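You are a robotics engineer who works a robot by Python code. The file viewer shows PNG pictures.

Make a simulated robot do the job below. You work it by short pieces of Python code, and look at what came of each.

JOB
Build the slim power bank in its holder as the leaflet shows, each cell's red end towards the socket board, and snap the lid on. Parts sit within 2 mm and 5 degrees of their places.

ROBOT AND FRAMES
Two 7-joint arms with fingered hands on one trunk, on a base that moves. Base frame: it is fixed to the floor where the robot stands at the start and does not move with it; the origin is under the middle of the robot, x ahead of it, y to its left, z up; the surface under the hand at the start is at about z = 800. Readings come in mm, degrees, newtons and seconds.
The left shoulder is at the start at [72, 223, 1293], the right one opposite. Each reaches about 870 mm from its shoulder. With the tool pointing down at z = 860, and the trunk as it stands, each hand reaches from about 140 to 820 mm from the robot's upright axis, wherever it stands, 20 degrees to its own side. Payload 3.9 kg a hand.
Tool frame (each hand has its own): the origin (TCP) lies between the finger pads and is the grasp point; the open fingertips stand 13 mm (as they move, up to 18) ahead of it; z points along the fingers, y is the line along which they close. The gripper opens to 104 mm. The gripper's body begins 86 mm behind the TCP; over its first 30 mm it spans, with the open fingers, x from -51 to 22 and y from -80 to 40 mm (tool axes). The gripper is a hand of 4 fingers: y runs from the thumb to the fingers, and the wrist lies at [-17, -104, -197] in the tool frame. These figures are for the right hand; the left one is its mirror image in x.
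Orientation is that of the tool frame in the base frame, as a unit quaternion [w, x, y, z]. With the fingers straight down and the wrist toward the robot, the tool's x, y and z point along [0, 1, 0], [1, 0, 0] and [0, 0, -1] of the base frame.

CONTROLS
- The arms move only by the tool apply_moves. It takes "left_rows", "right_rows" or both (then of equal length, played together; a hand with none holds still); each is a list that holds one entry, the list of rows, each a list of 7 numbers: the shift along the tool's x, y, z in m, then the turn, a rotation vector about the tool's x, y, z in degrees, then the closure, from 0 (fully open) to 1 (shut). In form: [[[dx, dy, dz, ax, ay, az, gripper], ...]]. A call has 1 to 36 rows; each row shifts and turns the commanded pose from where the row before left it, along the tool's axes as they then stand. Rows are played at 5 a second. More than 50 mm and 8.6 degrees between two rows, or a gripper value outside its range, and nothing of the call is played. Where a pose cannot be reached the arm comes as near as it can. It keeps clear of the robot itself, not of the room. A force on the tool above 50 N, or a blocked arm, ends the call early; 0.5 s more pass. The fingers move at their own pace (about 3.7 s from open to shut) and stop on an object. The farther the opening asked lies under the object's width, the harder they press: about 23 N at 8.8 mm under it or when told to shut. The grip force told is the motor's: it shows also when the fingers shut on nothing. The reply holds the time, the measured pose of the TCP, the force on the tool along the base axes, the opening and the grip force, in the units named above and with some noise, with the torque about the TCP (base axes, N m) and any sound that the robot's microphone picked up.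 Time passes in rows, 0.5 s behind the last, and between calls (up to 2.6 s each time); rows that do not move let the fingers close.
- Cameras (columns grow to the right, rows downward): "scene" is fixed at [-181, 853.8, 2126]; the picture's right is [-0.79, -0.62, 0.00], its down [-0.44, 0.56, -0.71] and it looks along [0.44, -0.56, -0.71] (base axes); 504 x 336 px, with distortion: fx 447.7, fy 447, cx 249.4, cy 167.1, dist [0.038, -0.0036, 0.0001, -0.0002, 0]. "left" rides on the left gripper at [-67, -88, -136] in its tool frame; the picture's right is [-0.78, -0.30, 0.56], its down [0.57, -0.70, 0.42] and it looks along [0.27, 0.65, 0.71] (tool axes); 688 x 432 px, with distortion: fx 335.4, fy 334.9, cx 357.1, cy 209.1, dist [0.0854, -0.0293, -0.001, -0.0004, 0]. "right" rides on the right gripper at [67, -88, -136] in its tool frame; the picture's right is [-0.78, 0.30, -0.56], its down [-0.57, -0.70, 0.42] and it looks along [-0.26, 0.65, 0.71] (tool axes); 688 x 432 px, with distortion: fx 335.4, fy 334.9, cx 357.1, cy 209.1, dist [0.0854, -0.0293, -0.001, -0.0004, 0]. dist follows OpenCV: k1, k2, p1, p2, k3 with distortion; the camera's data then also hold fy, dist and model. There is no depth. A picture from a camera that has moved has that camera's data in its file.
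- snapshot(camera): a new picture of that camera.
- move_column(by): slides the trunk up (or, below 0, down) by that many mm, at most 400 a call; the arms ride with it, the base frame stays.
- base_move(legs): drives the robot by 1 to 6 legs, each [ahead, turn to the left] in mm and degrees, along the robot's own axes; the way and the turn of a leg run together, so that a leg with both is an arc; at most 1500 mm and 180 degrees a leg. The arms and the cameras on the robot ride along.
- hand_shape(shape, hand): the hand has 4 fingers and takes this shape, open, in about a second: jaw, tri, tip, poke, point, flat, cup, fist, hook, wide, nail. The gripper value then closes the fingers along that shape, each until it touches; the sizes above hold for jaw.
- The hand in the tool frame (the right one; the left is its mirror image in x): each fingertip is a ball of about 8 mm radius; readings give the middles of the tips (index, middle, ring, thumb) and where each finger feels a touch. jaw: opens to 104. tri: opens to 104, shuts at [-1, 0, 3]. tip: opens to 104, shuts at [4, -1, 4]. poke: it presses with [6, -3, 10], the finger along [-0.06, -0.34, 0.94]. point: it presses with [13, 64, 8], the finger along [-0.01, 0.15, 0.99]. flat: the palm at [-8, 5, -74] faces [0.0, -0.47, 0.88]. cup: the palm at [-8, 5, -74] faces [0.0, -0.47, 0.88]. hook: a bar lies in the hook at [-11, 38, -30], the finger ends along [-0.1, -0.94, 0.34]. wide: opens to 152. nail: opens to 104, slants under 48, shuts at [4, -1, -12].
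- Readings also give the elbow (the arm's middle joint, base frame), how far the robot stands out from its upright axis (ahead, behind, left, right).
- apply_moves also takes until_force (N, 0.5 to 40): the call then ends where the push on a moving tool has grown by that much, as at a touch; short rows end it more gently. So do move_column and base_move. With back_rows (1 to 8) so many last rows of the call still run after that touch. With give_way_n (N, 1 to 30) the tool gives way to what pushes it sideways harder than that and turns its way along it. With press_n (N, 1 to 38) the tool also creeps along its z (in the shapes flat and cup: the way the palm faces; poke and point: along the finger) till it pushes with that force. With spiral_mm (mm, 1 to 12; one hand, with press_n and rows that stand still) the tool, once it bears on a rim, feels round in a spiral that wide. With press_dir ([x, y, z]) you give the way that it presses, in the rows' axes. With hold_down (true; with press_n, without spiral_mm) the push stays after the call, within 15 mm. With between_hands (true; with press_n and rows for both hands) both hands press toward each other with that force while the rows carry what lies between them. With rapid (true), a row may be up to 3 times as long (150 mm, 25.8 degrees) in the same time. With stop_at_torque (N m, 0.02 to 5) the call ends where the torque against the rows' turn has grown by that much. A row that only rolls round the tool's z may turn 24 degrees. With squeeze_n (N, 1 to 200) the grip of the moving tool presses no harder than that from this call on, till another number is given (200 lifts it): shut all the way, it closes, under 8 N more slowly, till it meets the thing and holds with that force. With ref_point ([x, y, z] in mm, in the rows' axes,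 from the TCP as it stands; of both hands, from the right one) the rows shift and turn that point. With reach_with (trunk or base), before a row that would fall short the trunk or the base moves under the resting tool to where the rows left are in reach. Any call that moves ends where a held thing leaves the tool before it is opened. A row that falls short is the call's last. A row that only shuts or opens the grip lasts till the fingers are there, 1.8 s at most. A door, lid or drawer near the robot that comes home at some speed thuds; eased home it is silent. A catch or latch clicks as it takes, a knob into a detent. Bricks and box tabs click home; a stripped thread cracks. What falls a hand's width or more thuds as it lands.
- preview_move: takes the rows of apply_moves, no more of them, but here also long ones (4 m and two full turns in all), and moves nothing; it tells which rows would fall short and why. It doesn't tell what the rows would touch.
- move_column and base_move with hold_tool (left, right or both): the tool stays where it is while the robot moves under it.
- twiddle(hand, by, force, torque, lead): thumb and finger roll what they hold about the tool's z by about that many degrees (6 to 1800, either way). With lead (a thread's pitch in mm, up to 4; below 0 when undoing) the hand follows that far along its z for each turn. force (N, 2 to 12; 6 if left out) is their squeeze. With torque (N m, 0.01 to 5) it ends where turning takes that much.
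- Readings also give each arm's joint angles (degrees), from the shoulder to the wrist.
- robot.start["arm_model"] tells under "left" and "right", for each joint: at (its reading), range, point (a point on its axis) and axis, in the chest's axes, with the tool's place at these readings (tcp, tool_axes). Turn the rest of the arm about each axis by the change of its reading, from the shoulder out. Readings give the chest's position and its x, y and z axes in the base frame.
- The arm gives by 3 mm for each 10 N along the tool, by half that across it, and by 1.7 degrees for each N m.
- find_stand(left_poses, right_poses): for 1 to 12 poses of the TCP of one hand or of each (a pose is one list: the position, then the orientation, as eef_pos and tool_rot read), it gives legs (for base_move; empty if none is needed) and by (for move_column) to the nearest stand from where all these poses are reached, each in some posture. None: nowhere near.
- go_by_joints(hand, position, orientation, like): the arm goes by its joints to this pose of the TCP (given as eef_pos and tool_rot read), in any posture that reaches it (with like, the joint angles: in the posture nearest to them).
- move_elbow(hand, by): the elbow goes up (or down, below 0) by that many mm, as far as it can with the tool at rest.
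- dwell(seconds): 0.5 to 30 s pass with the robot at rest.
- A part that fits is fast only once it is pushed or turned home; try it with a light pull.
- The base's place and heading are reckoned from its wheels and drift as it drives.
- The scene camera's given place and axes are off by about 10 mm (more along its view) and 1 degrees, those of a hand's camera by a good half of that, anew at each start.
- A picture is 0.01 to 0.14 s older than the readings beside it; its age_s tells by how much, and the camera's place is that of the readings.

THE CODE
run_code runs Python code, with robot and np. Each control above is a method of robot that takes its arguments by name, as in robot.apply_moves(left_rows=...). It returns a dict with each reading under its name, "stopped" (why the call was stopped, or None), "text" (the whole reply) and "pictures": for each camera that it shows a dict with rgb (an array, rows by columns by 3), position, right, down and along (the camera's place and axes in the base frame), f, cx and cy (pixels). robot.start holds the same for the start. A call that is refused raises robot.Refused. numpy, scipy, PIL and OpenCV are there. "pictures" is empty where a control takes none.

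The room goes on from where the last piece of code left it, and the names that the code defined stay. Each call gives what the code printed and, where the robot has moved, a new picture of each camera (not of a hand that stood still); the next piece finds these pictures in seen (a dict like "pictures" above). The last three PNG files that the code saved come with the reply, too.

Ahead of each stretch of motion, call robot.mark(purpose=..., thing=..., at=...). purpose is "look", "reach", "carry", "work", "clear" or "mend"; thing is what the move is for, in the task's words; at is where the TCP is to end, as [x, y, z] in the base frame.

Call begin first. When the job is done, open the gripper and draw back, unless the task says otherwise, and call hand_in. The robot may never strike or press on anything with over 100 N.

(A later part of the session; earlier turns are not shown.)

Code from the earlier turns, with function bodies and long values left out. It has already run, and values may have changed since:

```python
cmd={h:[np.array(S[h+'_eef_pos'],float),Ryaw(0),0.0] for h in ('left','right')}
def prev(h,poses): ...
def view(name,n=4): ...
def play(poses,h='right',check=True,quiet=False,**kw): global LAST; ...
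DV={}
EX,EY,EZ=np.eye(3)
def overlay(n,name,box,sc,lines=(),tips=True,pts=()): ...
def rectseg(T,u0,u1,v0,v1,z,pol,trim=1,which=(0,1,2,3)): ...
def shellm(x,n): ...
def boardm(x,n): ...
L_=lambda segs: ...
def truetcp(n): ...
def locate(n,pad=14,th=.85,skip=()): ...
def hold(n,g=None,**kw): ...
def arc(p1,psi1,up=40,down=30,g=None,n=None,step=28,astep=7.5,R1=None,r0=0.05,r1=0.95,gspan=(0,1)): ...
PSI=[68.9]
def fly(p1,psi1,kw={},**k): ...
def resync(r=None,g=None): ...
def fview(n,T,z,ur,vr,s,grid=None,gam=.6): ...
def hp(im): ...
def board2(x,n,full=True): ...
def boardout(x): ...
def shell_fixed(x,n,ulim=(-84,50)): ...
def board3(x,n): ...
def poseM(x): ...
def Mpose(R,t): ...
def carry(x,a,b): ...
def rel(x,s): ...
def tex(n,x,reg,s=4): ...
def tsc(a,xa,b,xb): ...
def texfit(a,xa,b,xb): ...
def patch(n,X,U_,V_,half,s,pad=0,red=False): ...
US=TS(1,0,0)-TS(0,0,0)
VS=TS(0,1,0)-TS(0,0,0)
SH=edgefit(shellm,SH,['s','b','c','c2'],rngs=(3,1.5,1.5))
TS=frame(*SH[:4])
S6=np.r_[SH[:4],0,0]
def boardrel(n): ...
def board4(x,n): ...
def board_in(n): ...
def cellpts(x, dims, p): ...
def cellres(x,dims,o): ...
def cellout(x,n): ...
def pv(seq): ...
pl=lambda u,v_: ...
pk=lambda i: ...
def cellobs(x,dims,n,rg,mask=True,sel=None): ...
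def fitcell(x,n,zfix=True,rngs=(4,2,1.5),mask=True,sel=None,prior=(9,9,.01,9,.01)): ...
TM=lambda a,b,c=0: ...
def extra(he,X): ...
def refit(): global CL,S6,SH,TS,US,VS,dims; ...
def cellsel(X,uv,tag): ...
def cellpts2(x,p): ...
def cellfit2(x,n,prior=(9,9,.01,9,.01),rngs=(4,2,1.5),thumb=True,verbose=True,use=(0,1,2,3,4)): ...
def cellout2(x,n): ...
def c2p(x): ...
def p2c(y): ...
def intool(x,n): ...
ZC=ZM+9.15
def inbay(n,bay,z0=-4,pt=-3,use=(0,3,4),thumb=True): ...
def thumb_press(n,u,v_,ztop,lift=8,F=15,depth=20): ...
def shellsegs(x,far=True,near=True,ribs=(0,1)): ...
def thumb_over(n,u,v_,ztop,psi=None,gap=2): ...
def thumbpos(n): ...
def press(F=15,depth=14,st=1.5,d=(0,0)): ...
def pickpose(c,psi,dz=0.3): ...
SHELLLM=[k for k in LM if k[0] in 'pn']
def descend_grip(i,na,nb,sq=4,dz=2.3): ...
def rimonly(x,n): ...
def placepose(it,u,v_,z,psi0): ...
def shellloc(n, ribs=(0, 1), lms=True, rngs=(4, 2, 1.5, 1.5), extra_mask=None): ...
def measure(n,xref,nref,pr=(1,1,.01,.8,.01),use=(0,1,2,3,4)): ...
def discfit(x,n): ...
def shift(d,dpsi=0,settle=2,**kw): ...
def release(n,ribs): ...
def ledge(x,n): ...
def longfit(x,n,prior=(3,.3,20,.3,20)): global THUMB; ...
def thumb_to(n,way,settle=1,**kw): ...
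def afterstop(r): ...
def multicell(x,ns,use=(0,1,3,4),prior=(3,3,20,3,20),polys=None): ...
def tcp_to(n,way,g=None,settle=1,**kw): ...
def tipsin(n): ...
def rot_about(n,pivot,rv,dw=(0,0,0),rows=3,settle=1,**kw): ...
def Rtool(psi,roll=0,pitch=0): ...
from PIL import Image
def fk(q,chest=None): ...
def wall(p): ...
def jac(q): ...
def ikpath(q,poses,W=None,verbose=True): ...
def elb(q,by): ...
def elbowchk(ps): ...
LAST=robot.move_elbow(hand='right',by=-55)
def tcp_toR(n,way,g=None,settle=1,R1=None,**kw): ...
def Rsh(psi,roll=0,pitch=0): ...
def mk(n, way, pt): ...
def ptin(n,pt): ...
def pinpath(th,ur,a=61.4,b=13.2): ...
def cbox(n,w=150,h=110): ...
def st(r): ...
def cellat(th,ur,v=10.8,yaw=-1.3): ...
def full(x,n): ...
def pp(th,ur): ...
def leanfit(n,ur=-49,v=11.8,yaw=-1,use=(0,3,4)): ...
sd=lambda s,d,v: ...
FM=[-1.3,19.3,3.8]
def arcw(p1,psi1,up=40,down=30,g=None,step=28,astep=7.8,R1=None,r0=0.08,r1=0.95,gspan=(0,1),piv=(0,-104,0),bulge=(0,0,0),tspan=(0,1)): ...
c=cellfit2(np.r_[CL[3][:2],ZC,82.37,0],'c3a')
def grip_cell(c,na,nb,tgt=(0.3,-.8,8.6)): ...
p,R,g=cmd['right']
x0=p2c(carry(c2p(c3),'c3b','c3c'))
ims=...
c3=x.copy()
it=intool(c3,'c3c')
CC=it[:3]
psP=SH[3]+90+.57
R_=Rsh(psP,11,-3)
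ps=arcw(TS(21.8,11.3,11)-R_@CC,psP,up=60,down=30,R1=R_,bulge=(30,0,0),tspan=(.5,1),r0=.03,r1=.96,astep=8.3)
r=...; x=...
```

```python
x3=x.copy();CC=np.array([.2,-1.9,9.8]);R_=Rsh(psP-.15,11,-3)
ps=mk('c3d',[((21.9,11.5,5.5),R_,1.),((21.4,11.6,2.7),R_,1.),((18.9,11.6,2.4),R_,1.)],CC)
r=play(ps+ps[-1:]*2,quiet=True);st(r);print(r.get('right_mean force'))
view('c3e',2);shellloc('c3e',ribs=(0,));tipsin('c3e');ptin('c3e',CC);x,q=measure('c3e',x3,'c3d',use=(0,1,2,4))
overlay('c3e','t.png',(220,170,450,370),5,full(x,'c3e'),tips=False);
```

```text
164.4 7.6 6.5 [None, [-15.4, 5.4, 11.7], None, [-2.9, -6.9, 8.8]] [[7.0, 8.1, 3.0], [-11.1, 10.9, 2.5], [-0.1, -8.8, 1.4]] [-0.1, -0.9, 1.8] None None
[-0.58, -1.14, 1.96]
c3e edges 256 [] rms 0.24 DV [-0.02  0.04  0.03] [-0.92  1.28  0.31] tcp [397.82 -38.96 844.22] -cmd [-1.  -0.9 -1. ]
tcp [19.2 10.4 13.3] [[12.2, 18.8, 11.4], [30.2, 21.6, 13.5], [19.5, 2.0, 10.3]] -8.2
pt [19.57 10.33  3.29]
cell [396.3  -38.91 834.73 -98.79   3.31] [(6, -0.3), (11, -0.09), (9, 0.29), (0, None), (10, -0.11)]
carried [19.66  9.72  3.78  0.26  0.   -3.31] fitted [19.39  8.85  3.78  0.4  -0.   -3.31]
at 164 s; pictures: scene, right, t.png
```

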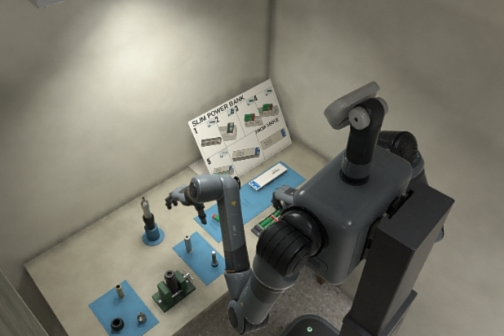

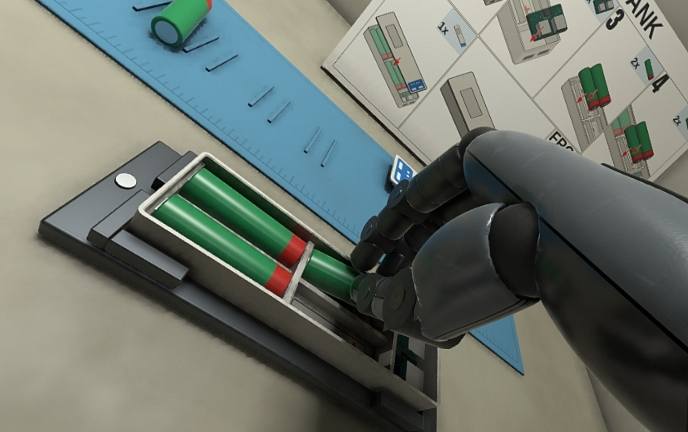

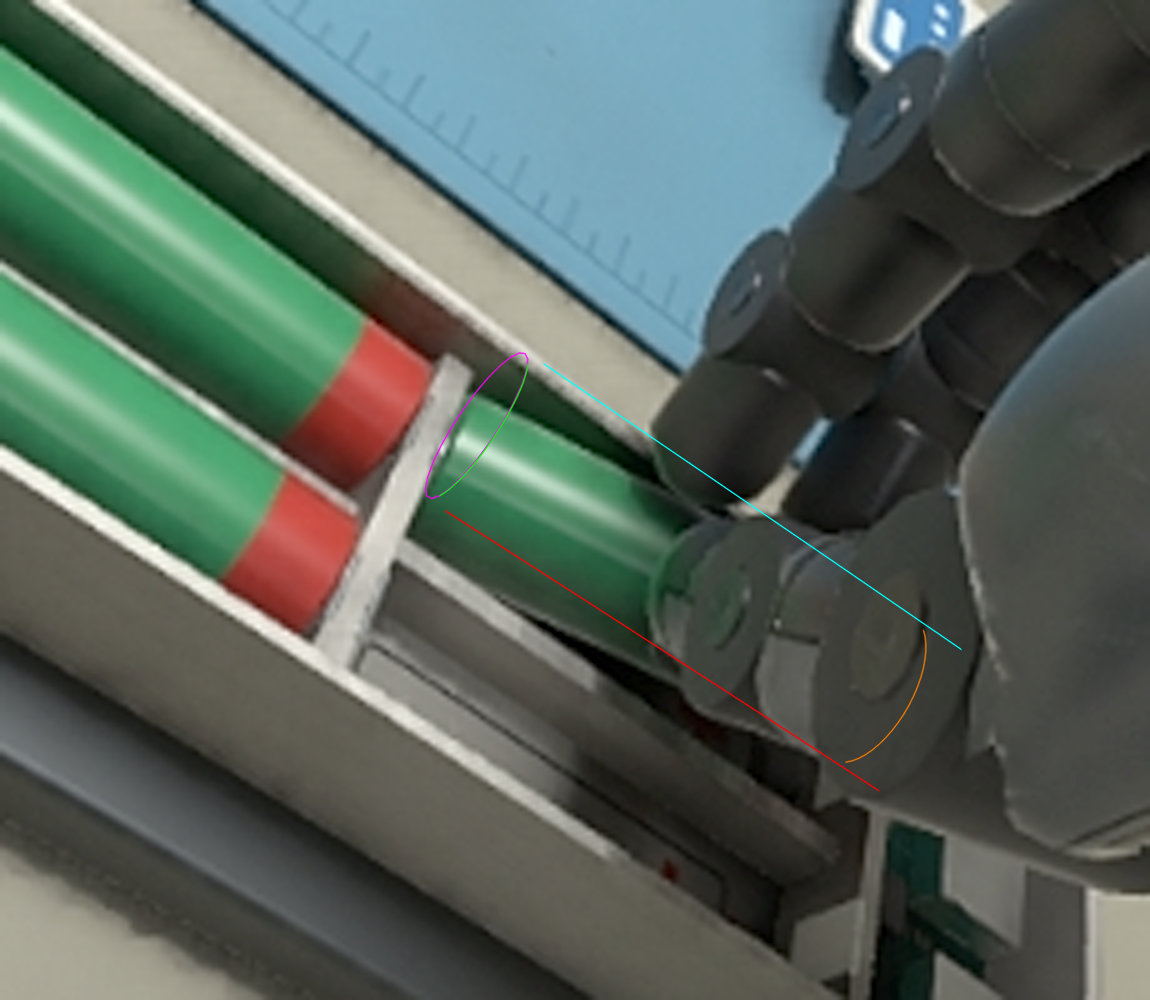

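```python
view('c3f',4);shellloc('c3f',ribs=(0,));tipsin('c3f')
x=cellfit2(np.r_[TS(20.5,11.15,-3.7),SH[3],12],'c3f',prior=(.5,.4,3,.5,5),rngs=(4,2,1.5),use=(0,2,4));print(rel(c2p(x),S6).round(2))
overlay('c3f','t.png',(270,210,450,390),6,full(x,'c3f'),tips=False);
for v_ in (-11.15,11.15):
    y=cellfit2(np.r_[TS(-49.3,v_,-10.6),SH[3],0],'c3f',prior=(1,.01,3,.01,5),rngs=(2,1.5),use=(0,3,4));print(rel(c2p(y),S6).round(2))
```

```text
c3f edges 259 [] rms 0.24 DV [-0.02  0.04  0.04] [-0.9   1.28  0.29] tcp [397.83 -38.96 844.2 ] -cmd [-1.  -0.9 -1.1]
tcp [19.2 10.4 13.2] [[12.2, 18.8, 11.4], [30.2, 21.6, 13.5], [19.5, 2.0, 10.2]] -8.2
cell [398.56 -40.08 827.95 -99.32  13.85] [(12, 0.8), (0, None), (20, 0.09), (0, None), (18, 0.09)]
[ 20.17  11.27  -3.01  -0.12   0.   -13.85]
cell [389.76  32.09 818.79 -99.19  -0.03] [(0, None), (0, None), (0, None), (15, -0.25), (40, 0.02)]
[-49.66  -8.95 -12.16   0.    -0.     0.03]
cell [411.55  28.52 818.43 -99.19  -0.72] [(11, -0.06), (0, None), (0, None), (18, -0.04), (40, -0.01)]
[-49.62  13.13 -12.53   0.    -0.     0.72]
at 164 s; pictures: t.png
```

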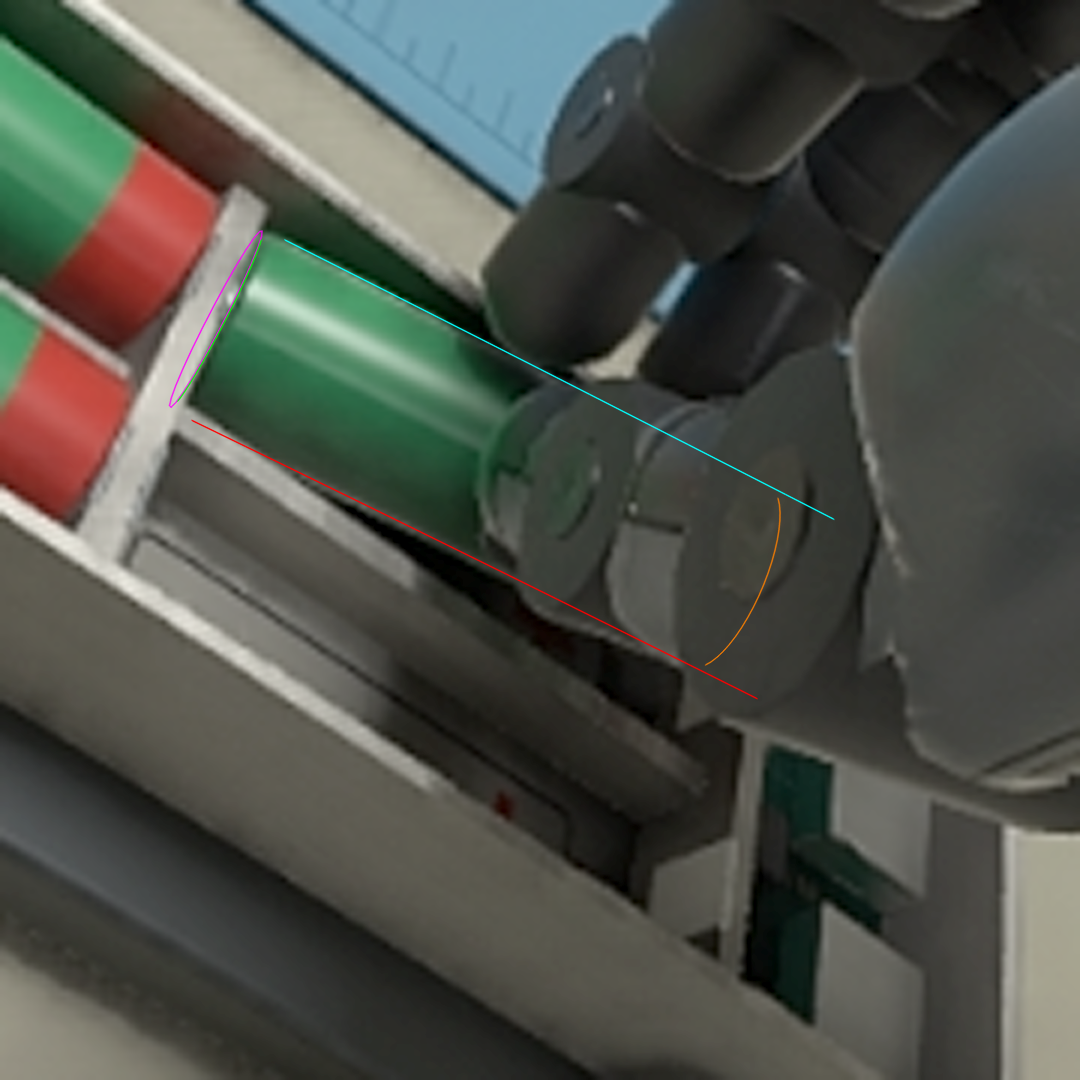

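```python
CA=[0,-.9,7.3];psP=SH[3]+90
R_=Rsh(psP,27,-8.5)
way=[((19.8,10.9,7),Rsh(psP+.5,11,-3),.79),((25,11.2,7.3),Rsh(psP,14.5,-4.5),.79),((32,11.2,6.5),Rsh(psP,19,-6),.79),((37,11.2,5),Rsh(psP,24,-7.5),.79),((38,11.2,2.6),R_,.79),((38,11.2,.6),R_,.79)]
ps=mk('c3f',way,CA)
fut=mk('c3f',[((38,11.2,0),Rsh(psP,25,4),1)],CA)
o=ikpath(LAST['right_joint angles'],ps+fut)
print(prev('right',ps+fut)['text'])
```

```text
[399. -38. 846.] -8 [-35.  15. -35. 121. -42. -48.  47.] [ -70. -119. 1050.] wall 206
[398. -43. 847.] -8 [-37.  14. -35. 119. -49. -43.  51.] [ -79. -115. 1055.] wall 209
[396. -50. 846.] -7 [-40.  14. -33. 117. -58. -37.  58.] [ -90. -111. 1062.] wall 211
[395. -55. 844.] -6 [-42.  13. -30. 114. -72. -30.  70.] [ -99. -108. 1068.] wall 212
[394. -55. 841.] -5 [-42.  15. -29. 112. -82. -29.  80.] [-100. -113. 1070.] wall 206
[394. -55. 839.] -5 [-42.  15. -29. 111. -82. -29.  80.] [-100. -114. 1070.] wall 206
[394. -57. 839.] -11 [-43.  17. -27. 113. -72. -21.  85.] [-104. -125. 1075.] wall 195
every row is in reach
right fingertips at the last pose, as now bent (base frame): [[404.0, -52.0, 839.0], [402.0, -70.0, 838.0], [358.0, -85.0, 887.0], [387.0, -56.0, 833.0]]
at 164 s; pictures: scene
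```

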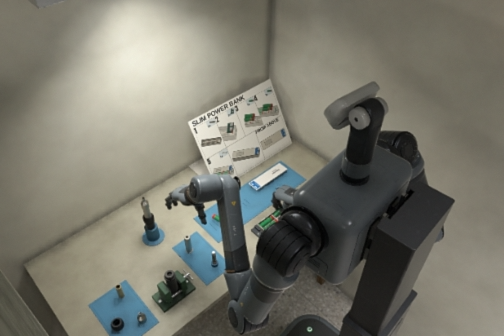

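```python
robot.mark(purpose='mend',thing='third cell (regrip)',at=ps[-1][0].tolist())
r=play(ps+ps[-1:],quiet=True);st(r);PSI[0]=psP;print([k for k in r if 'leant' in k],r['right_elbow'])
if r['stopped']: resync()
view('c3g',3);shellloc('c3g',ribs=());tipsin('c3g');ptin('c3g',CA)
xt=np.r_[TS(20.4,11.15,-3.5),SH[3],12.5]
x=cellfit2(xt,'c3g',prior=(1,1,.01,1,.01),rngs=(4,2,1.5),use=(2,4));print(rel(c2p(x),S6).round(2),intool(x,'c3g'))
overlay('c3g','t.png',(180,130,450,370),4,full(x,'c3g')+[[s[0],s[1]] for s in shellsegs(S6,ribs=())],tips=False);
```

```text
166.3 20.6 0.0 [None, None, None, [1.0, -27.7, -4.6]] [[7.3, 18.7, 4.3], [-10.5, 19.3, 3.6], [-0.3, -17.8, 3.2]] [1.2, 0.3, 4.5] None None
[] [-101.5, -105.7, 1069.9]
c3g edges 208 [] rms 0.27 DV [-0.01  0.03 -0.01] [-1.34  1.39 -0.3 ] tcp [393.53 -54.39 839.3 ] -cmd [-0.8  0.9 -0.2]
tcp [35.1  8.6  8.4] [[27.2, 27.2, 11.9], [44.7, 27.4, 15.3], [37.0, -5.8, -2.4]] -5.0
pt [36.11 11.1   1.51]
cell [398.68 -40.93 827.45 -98.83  12.5 ] [(0, None), (0, None), (16, -0.02), (0, None), (36, 0.0)]
[ 21.    11.52  -3.5    0.36   0.   -12.5 ] [15.672 -1.768  9.969 -0.997  0.038 -0.063]
at 166 s; pictures: scene, right, t.png
```

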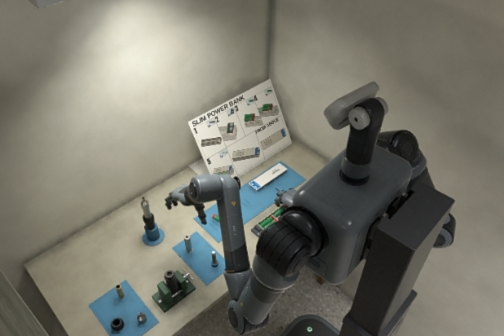

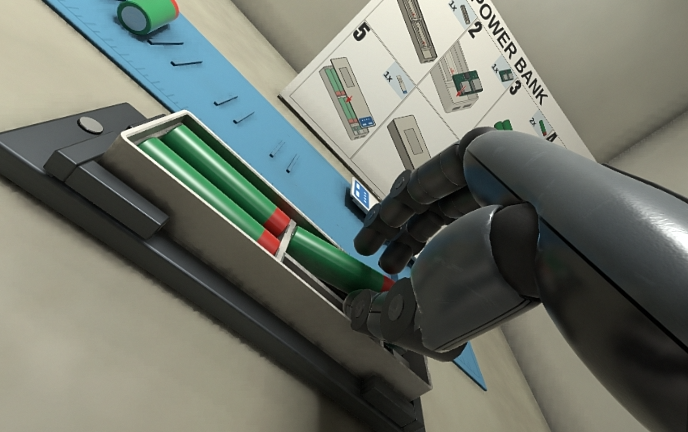

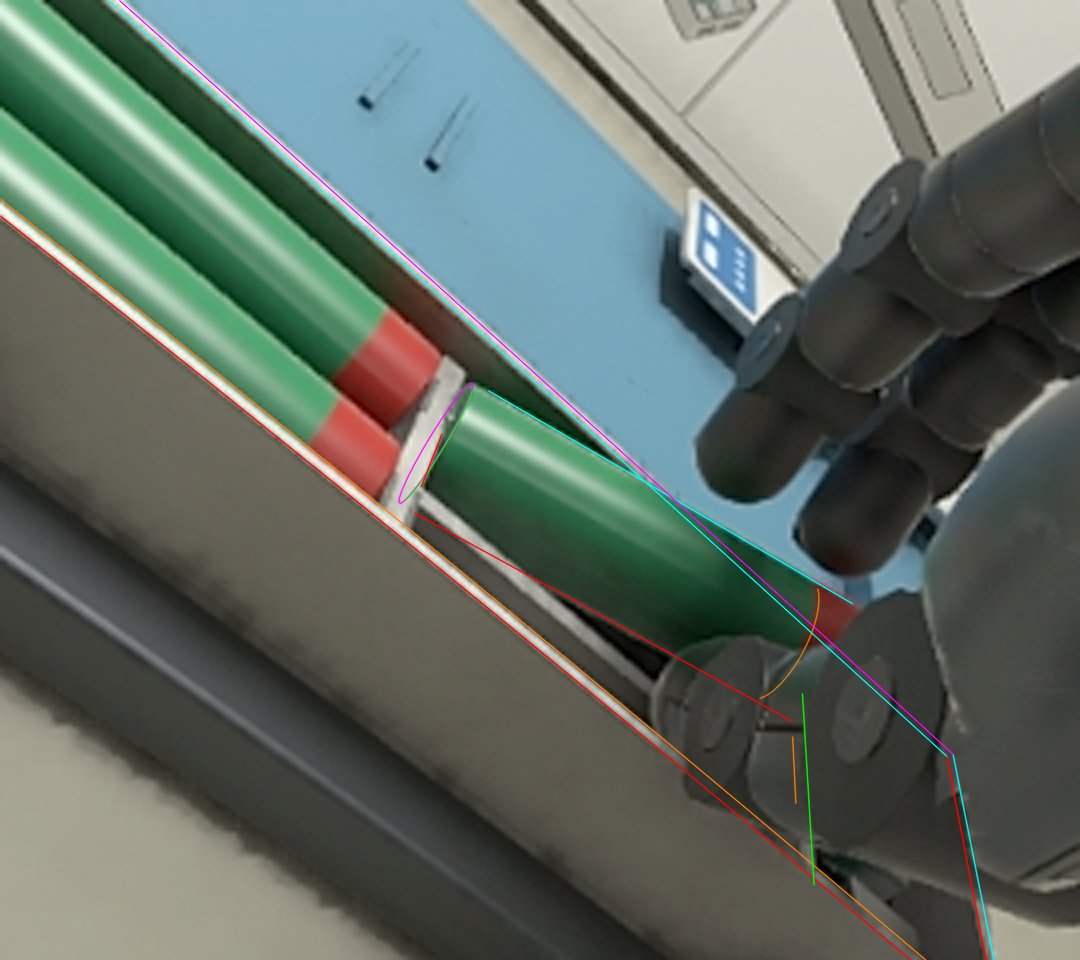

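```python
xt=x.copy();R_=Rsh(psP,23,-8.5)
ps=mk('c3g',[((37.6,11.6,1.4),Rsh(psP,25,-8.5),.81),((38.8,11.8,.6),R_,.83),((38.8,11.8,.6),R_,.83)],CA)
r=play(ps,quiet=True);st(r)
view('c3h',2);shellloc('c3h',ribs=());tipsin('c3h');ptin('c3h',CA)
def axis0(x,n):
    it=intool(x,n);a=it[:3]-it[3:]*it[0]/it[3];print('in tool',it,'axis at x=0',a.round(2));return a
x=cellfit2(xt,'c3h',prior=(1,1,.01,1,.01),rngs=(3,2,1.5),use=(2,4));print(rel(c2p(x),S6).round(2));a=axis0(x,'c3h')
if a[2]<8.2:
    r=hold(1,1.0,quiet=True,squeeze_n=10);st(r)
    view('c3i',2);shellloc('c3i',ribs=());tipsin('c3i')
    x=cellfit2(xt,'c3i',prior=(1,1,.01,1,.01),rngs=(3,2,1.5),use=(2,4));print(rel(c2p(x),S6).round(2));a=axis0(x,'c3i')
    overlay('c3i','t.png',(250,190,450,370),6,full(x,'c3i'),tips=False);
```

```text
167.4 17.3 0.0 [None, None, None, [0.8, -12.9, 7.7]] [[7.5, 16.2, 3.9], [-11.0, 16.1, 4.3], [0.3, -18.1, 3.6]] [-1.3, 0.5, 1.6] None None
c3h edges 210 [] rms 0.26 DV [-0.06 -0.02  0.03] [-1.48  1.01  0.08] tcp [393.4  -57.19 837.64] -cmd [-1.7  0.9 -1.1]
tcp [37.9  8.9  6.7] [[30.1, 25.4, 8.3], [48.4, 25.4, 10.7], [39.1, -6.3, -3.6]] -5.7
pt [38.95 10.94 -0.3 ]
cell [398.97 -40.94 827.45 -98.36  12.5 ] [(0, None), (0, None), (16, 0.06), (0, None), (35, 0.01)]
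[ 20.96  11.8   -3.5    0.83   0.   -12.5 ]
in tool [18.276 -0.317  8.039 -0.998  0.041 -0.055] axis at x=0 [0.   0.43 7.03]
168.7 12.2 10.3 [[7.9, 8.0, 6.3], [-10.3, 8.4, 4.1], None, [-0.4, -10.0, 4.9]] [[7.6, 11.8, 4.0], [-11.8, 14.4, 4.1], [-0.5, -15.5, 3.1]] [-0.9, 0.4, 2.2] None None
c3i edges 217 [] rms 0.27 DV [-0.06 -0.01  0.03] [-1.43  1.1   0.24] tcp [393.51 -57.03 838.01] -cmd [-1.6  1.1 -0.7]
tcp [37.7  9.   7.1] [[30.1, 21.4, 6.8], [49.1, 23.8, 10.7], [39.5, -4.1, -1.7]] -5.6
cell [398.64 -40.82 827.45 -98.73  12.5 ] [(0, None), (0, None), (14, 0.1), (0, None), (36, 0.0)]
[ 20.9   11.46  -3.5    0.46  -0.   -12.5 ]
in tool [18.219 -0.85   8.235 -0.998  0.035 -0.058] axis at x=0 [ 0.   -0.21  7.18]
at 169 s; pictures: scene, right, t.png
```

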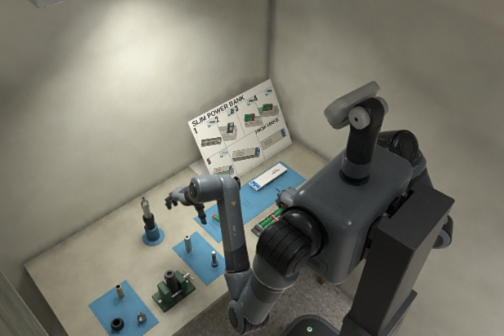

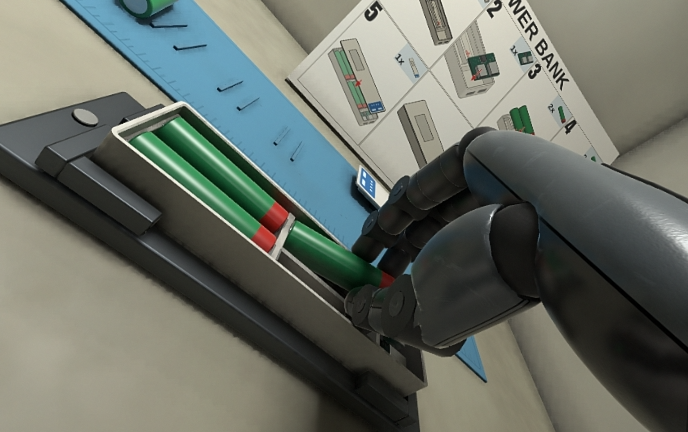

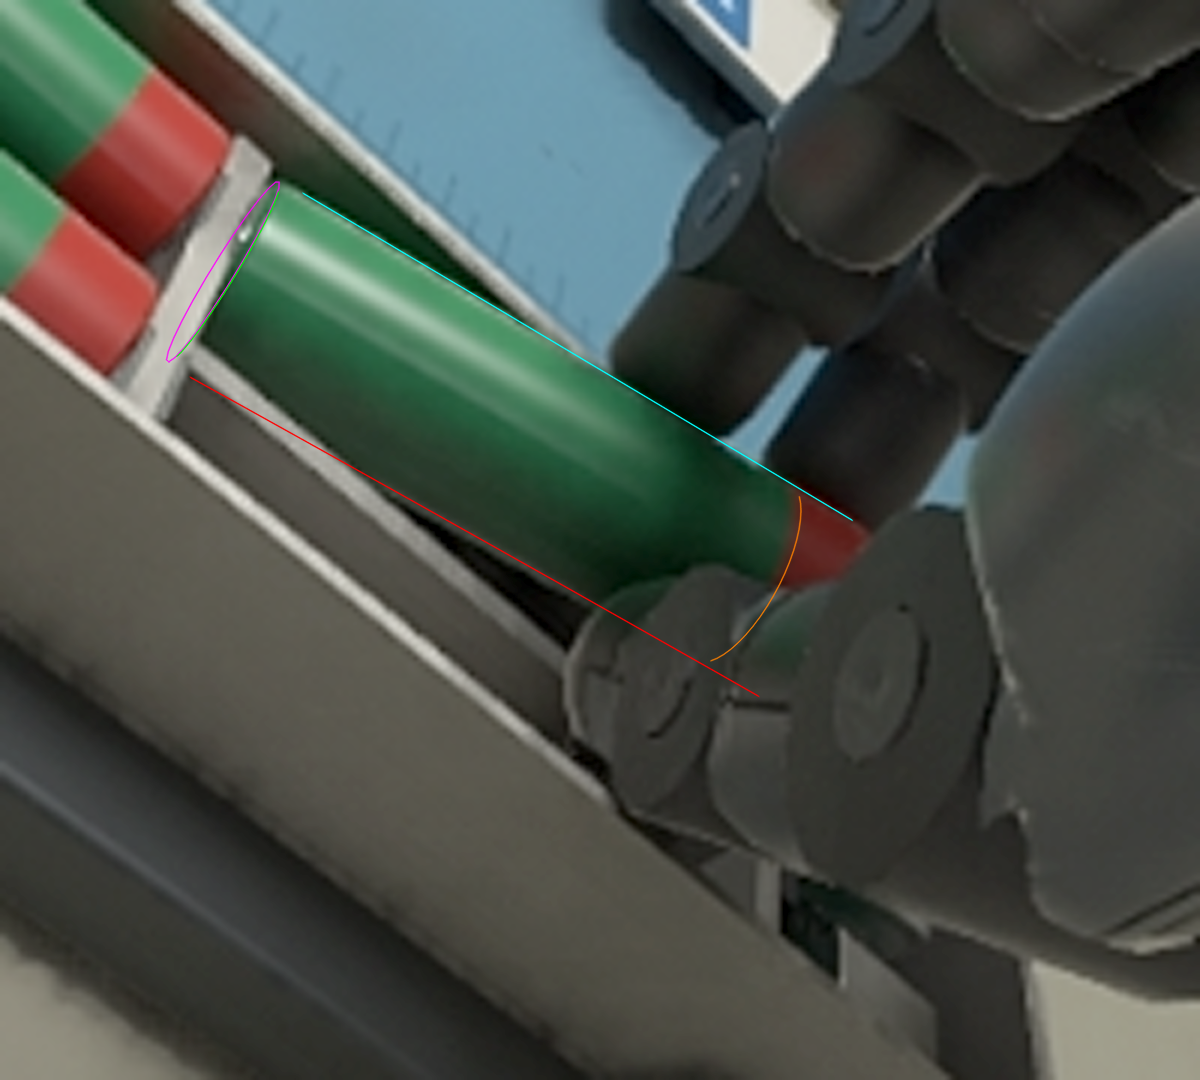

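```python
xt=x.copy()
robot.mark(purpose='mend',thing='third cell (level it in its bay)',at=TS(39,9,8).tolist())
r=rot_about('c3i',TS(55,11.3,-5.8),9.3*VS,dw=1.3*EZ+.3*US,rows=4,settle=2,quiet=True);st(r);print(r.get('right_mean force'))
view('c3j',2);shellloc('c3j',ribs=());tipsin('c3j')
x,q=measure('c3j',xt,'c3i',pr=(.3,1,1,.3,2),use=(2,4))
overlay('c3j','t.png',(250,190,450,370),6,full(x,'c3j'),tips=False);
```

```text
170.0 12.1 9.9 [[8.2, 8.6, 5.6], [-10.6, 7.6, 4.0], None, [0.4, -9.5, 4.5]] [[7.6, 11.8, 4.0], [-10.6, 12.4, 3.7], [-0.5, -15.5, 3.1]] [0.3, 0.5, 0.1] None None
[-0.23, 0.03, -0.31]
c3j edges 220 [] rms 0.25 DV [0.   0.04 0.02] [-1.04  0.86 -0.46] tcp [392.06 -60.87 840.96] -cmd [-2.6 -0.2 -1.7]
tcp [41.7  8.2 10. ] [[34.2, 20.6, 11.1], [52.4, 21.0, 11.3], [42.1, -4.9, 1.1]] -9.7
cell [397.46 -41.96 833.05 -98.78   2.81] [(0, None), (0, None), (15, -0.12), (0, None), (40, 0.01)]
carried [23.4  10.66  2.4   0.42 -0.   -2.91] fitted [22.21 10.48  2.09  0.42 -0.   -2.81]
at 170 s; pictures: scene, right, t.png
```

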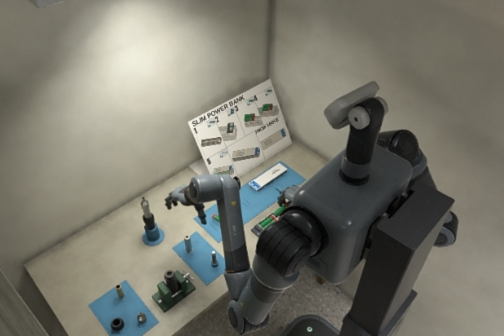

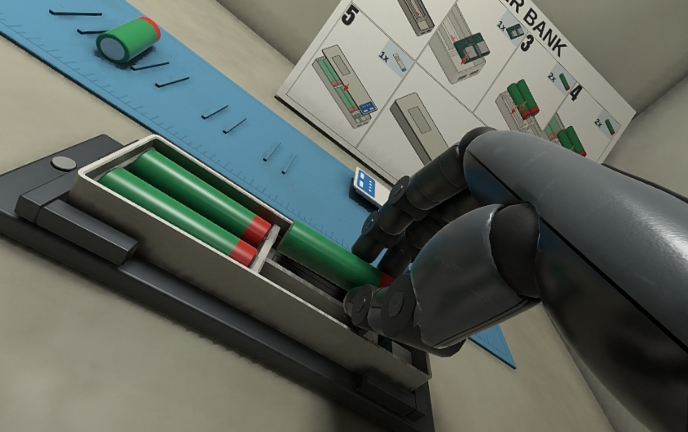

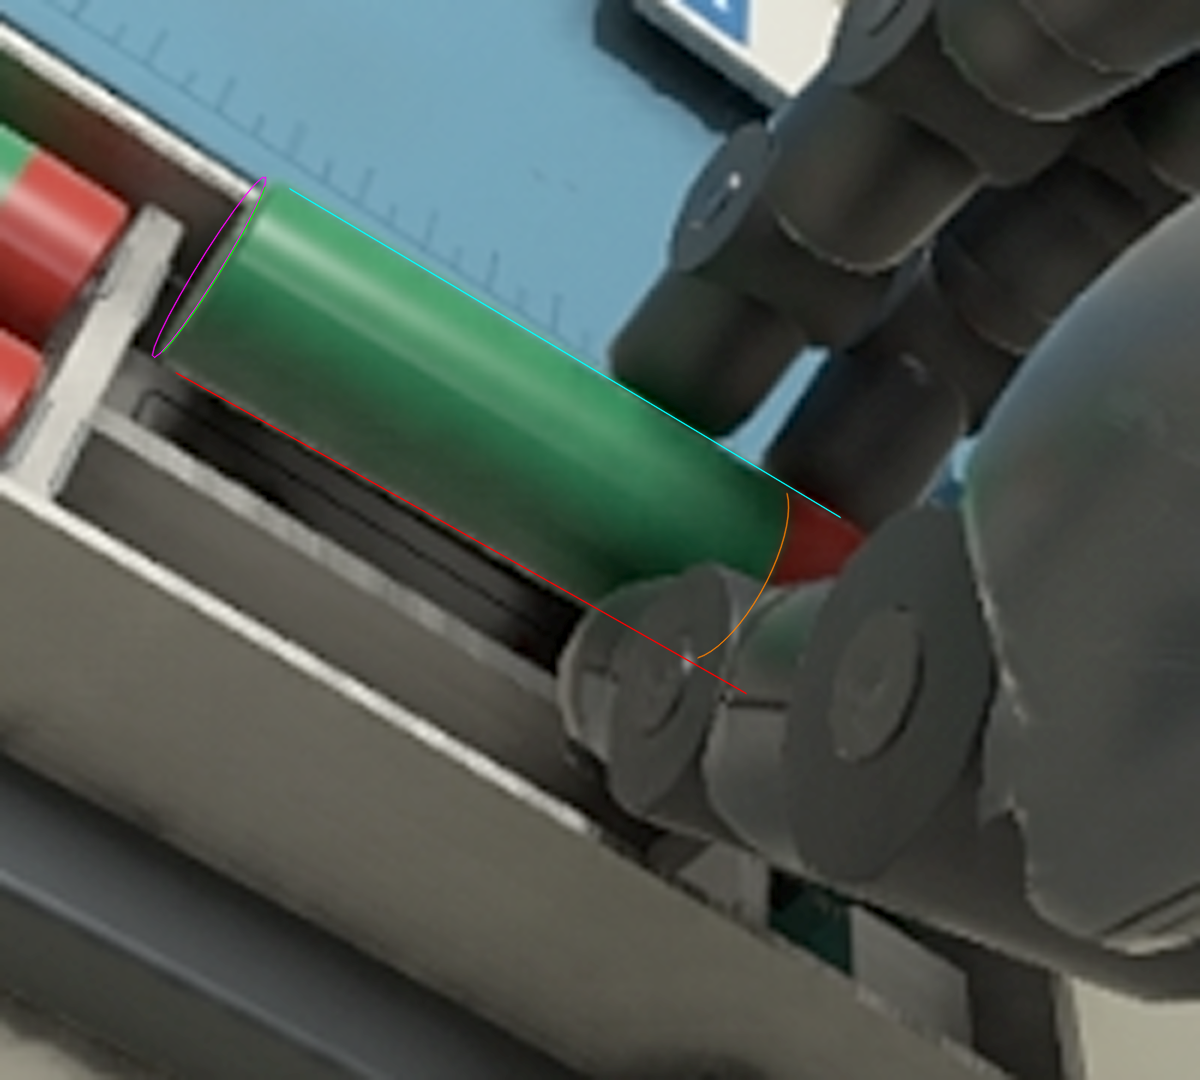

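```python
xj=x.copy()
r=shift([-4.6,.9,0],settle=3);st(r)
view('c3k',2);shellloc('c3k',ribs=());tipsin('c3k');x,q=measure('c3k',xj,'c3j',pr=(.3,1,1,.3,2),use=(2,4));n='c3k'
if r['right_mean force'][1]<-1.0:
    r=rot_about('c3k',TS(-12.3,11.3,-6),(0.5-q[5])*VS,rows=2,settle=3,quiet=True);st(r);print(r.get('right_mean force'))
    n='c3l';view(n,2);shellloc(n,ribs=());tipsin(n);x,q=measure(n,xj,'c3j',pr=(.3,1,1,.3,2),use=(2,4))
overlay(n,'t.png',(250,190,450,370),6,full(x,n),tips=False);
```

```text
t 171.1 F [-0.46, -1.25, -0.21] w 12.0 [[8.0, 7.4, 6.3], [-11.0, 8.2, 3.7], None, [-0.4, -10.0, 5.1]] None None
171.1 12.0 10.0 [[8.0, 7.4, 6.3], [-11.0, 8.2, 3.7], None, [-0.4, -10.0, 5.1]] [[7.6, 11.8, 4.0], [-10.6, 12.4, 3.7], [-0.5, -15.5, 3.1]] [-0.1, -1.8, 0.9] None None
c3k edges 219 [] rms 0.27 DV [-0.04  0.01  0.01] [-1.92  0.84  0.15] tcp [392.93 -57.57 841.45] -cmd [-3.4 -1.3 -1.2]
tcp [38.3  8.5 10.5] [[30.8, 21.0, 11.6], [49.0, 21.3, 11.8], [38.7, -4.5, 1.6]] -9.8
cell [398.35 -38.82 833.22 -98.84   3.55] [(0, None), (0, None), (15, 0.01), (0, None), (39, 0.02)]
carried [18.83 10.86  2.57  0.31  0.   -2.85] fitted [18.96 10.85  2.27  0.35 -0.   -3.55]
172.2 12.1 10.4 [[8.2, 7.4, 6.4], [-11.6, 9.3, 6.7], None, [-1.3, -10.9, 5.9]] [[7.6, 11.8, 4.0], [-10.6, 12.4, 3.7], [-0.5, -15.5, 3.1]] [0.1, -1.6, 4.4] None None
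[-0.75, -2.05, 3.78]
c3l edges 203 [] rms 0.28 DV [-0.06 -0.01  0.04] [-0.49  0.28  0.28] tcp [395.04 -57.98 836.88] -cmd [-1.1 -0.6 -2.1]
tcp [38.4 10.6  5.9] [[31.0, 23.1, 7.6], [49.1, 23.5, 6.5], [38.1, -2.4, -3.0]] -11.4
cell [400.5  -39.05 829.67 -98.76   0.41] [(0, None), (0, None), (14, 0.01), (0, None), (39, -0.01)]
carried [18.39 13.   -0.62  0.37 -0.    1.13] fitted [18.85 13.02 -1.28  0.43  0.   -0.41]
at 172 s; pictures: scene, right, t.png
```

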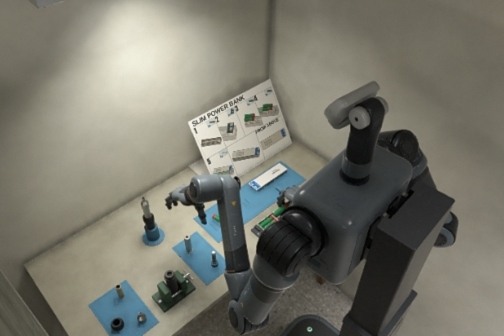

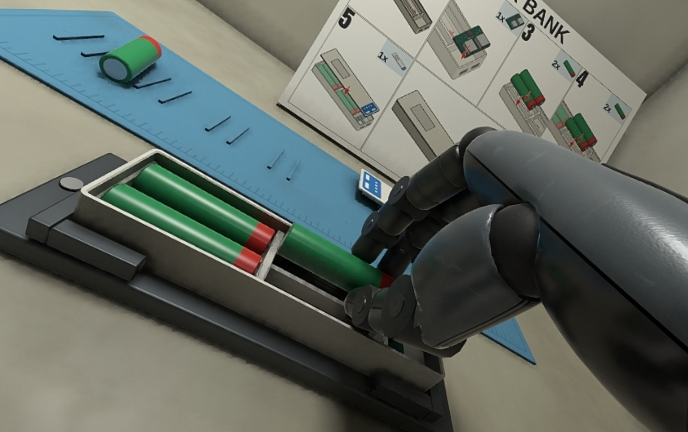

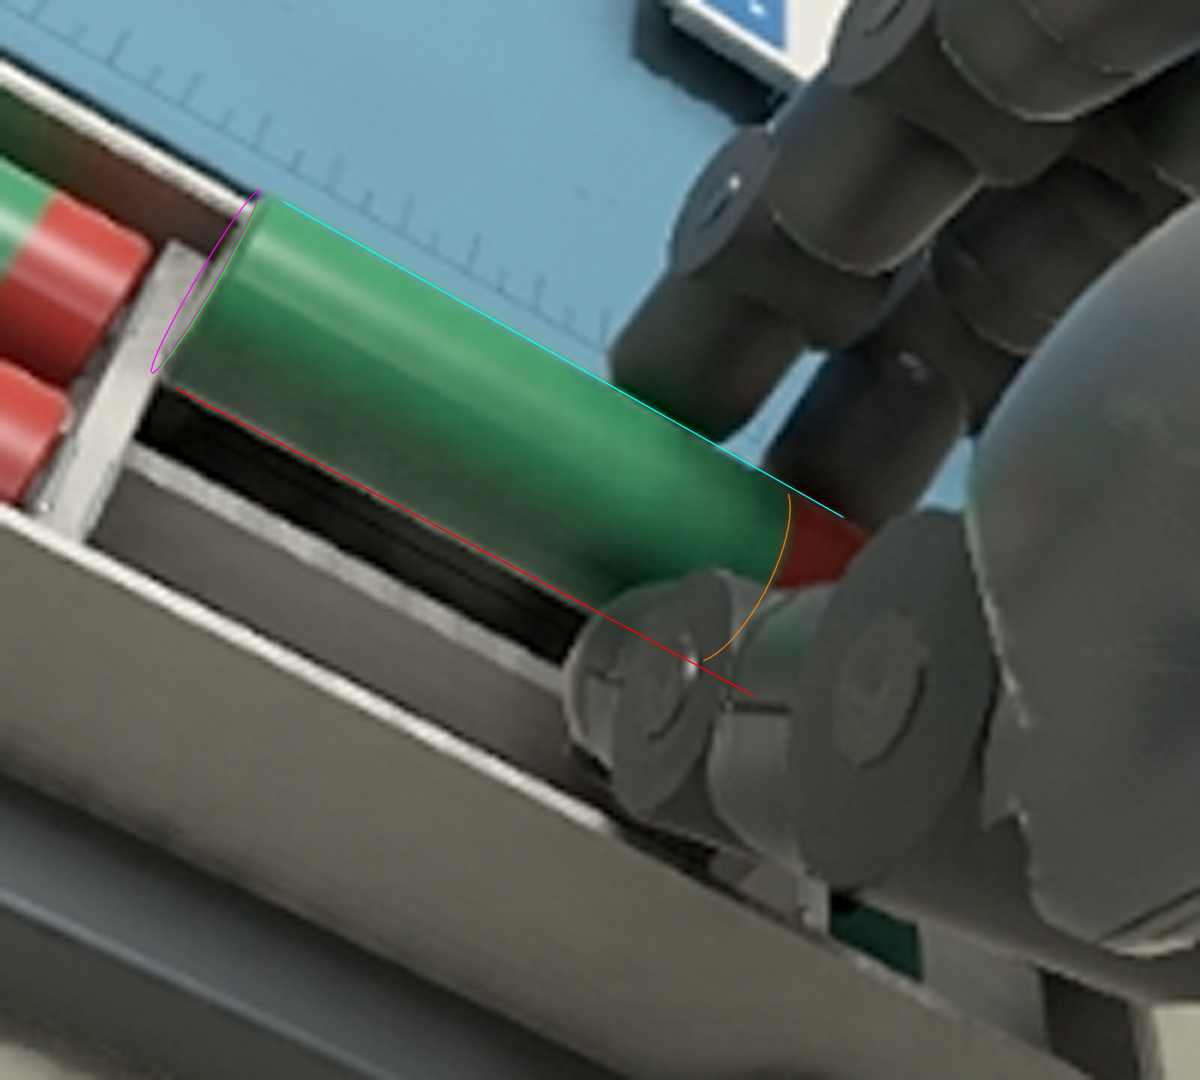

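```python
robot.mark(purpose='clear',thing='third cell',at=TS(18,-7,22).tolist())
p,R,g=cmd['right'];R_=Rsh(psP,-5,0);ptin('c3l',FM)
ps=[(p,R,.84)]+mk('c3l',[((39.5,29,16),Rsh(psP,21,4),.81),((37,28,21),Rsh(psP,14,2.5),.79),((31,22,21.5),Rsh(psP,7,1),.79),((23,15,20),Rsh(psP,0,0),.79),((19,12.3,18),R_,.79)],FM)
r=play(ps,quiet=True);st(r)
view('c3m',3);shellloc('c3m',ribs=());tipsin('c3m');ptin('c3m',FM)
x=inbay('c3m',(20.3,11.15),z0=-7,pt=2,use=(0,2,4))
overlay('c3m','t.png',(250,190,450,370),6,full(x,'c3m'),tips=False);
```

```text
pt [40.11 29.88  9.93]
175.2 20.4 0.1 None [[7.5, 18.6, 3.6], [-10.6, 18.6, 3.8], [-0.1, -20.0, 3.3]] [0.4, 1.0, 0.4] None None
c3m edges 238 ['n4'] rms 0.18 DV [ 0.    0.03 -0.  ] [-0.44  0.45 -0.05] tcp [381.45 -35.13 853.85] -cmd [-1.  -1.  -2.7]
tcp [18.  -6.4 22.9] [[10.6, 11.8, 17.7], [28.7, 11.7, 17.5], [18.0, -26.6, 21.3]] -9.5
pt [19.41 12.48 17.45]
cell [398.24 -40.59 821.3  -98.98   7.31] [(14, -0.78), (0, None), (20, -0.16), (0, None), (17, -0.36)]
in shell [20.73 11.03 -9.65  0.22  0.   -7.31]
at 175 s; pictures: scene, right, t.png
```

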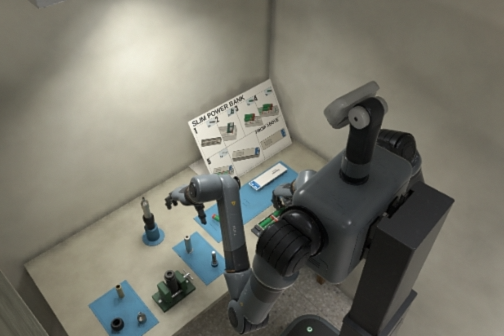

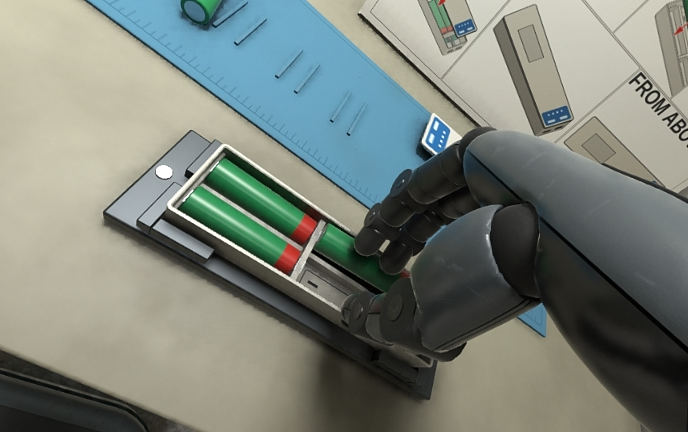

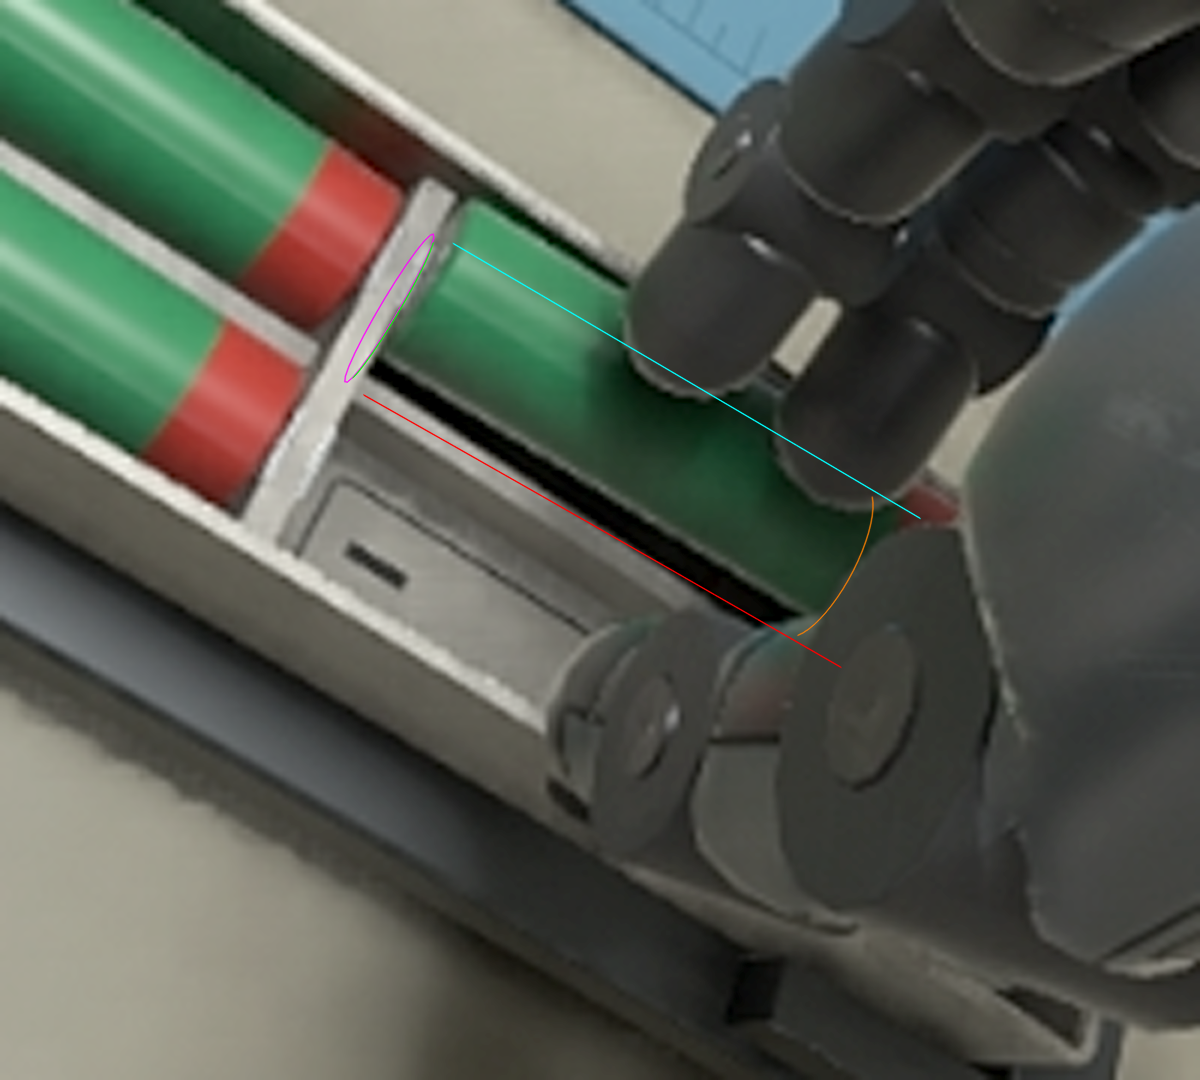

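```python
x=inbay('c3m',(20.3,11.15),z0=-3.5,pt=4,use=(0,2,4));q=rel(c2p(x),S6)
if abs(q[5])<7:
    robot.mark(purpose='work',thing='third cell (press home)',at=TS(19,-7,12).tolist())
    r=press(F=20,depth=21,d=(1,0));
    view('c3n',3);shellloc('c3n',ribs=());tipsin('c3n');ptin('c3n',FM)
    x=inbay('c3n',(20.3,11.15),z0=-10,pt=0,use=(0,2,4))
    overlay('c3n','t.png',(250,190,450,370),6,full(x,'c3n'),tips=False);
```

```text
cell [398.28 -40.54 820.87 -98.98   6.56] [(12, -0.84), (0, None), (20, -0.16), (0, None), (20, -0.37)]
in shell [ 20.68  11.07 -10.09   0.21  -0.    -6.56]
t: 178.7
right_eef_pos: [384.4, -35.6, 844.5]
right_tool_rot: [-0.027, 0.763, 0.646, -0.023]
right_wrist_force: [0.5, -0.1, 2.4]
right_ft_torque: [-0.02, -0.03, 0.0]
right_width: 21.1
right_gripper_force: 0.0
right_shape: tri
right_fingertips: [[8.7, 21.4, 4.1], [-11.5, 20.9, 5.1], [-29.2, -7.7, -53.9], [-0.1, -20.0, 3.3]]
right_touch: [-, [-12.3, 18.5, 13.3], -, -]
right_joint angles: [-26.0, 22.2, -37.0, 126.4, -19.9, -68.0, 44.5]
right_elbow: [-29.5, -166.1, 1042.0]
right joints allow a turn about the tool's z of: [50.0, -310.0]
robot x, y, heading: [34.6, 141.0, -3.9]
chest position: [34.1, 141.5, 1293.3]
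heard: snap
stops so far: 1
stopped in row 14 (right hand): the force on the tool changed by as much as was asked; the commanded pose now lies on the row's line, as far along as the tool got
c3n edges 236 ['n4'] rms 0.21 DV [-0.04 -0.01 -0.04] [-0.04  0.89  0.67] tcp [383.12 -36.3  844.02] -cmd [ 0.8 -1.2 -0.5]
tcp [18.9 -4.6 13.1] [[10.3, 16.5, 7.5], [30.5, 15.9, 6.5], [18.9, -24.8, 11.2]] -9.5
pt [20.29 14.4   7.92]
cell [398.77 -39.91 820.98 -99.5    1.73] [(24, -0.16), (0, None), (14, 0.62), (0, None), (19, -0.11)]
in shell [19.97 11.45 -9.98 -0.3  -0.   -1.73]
at 179 s; pictures: scene, right, t.png
```

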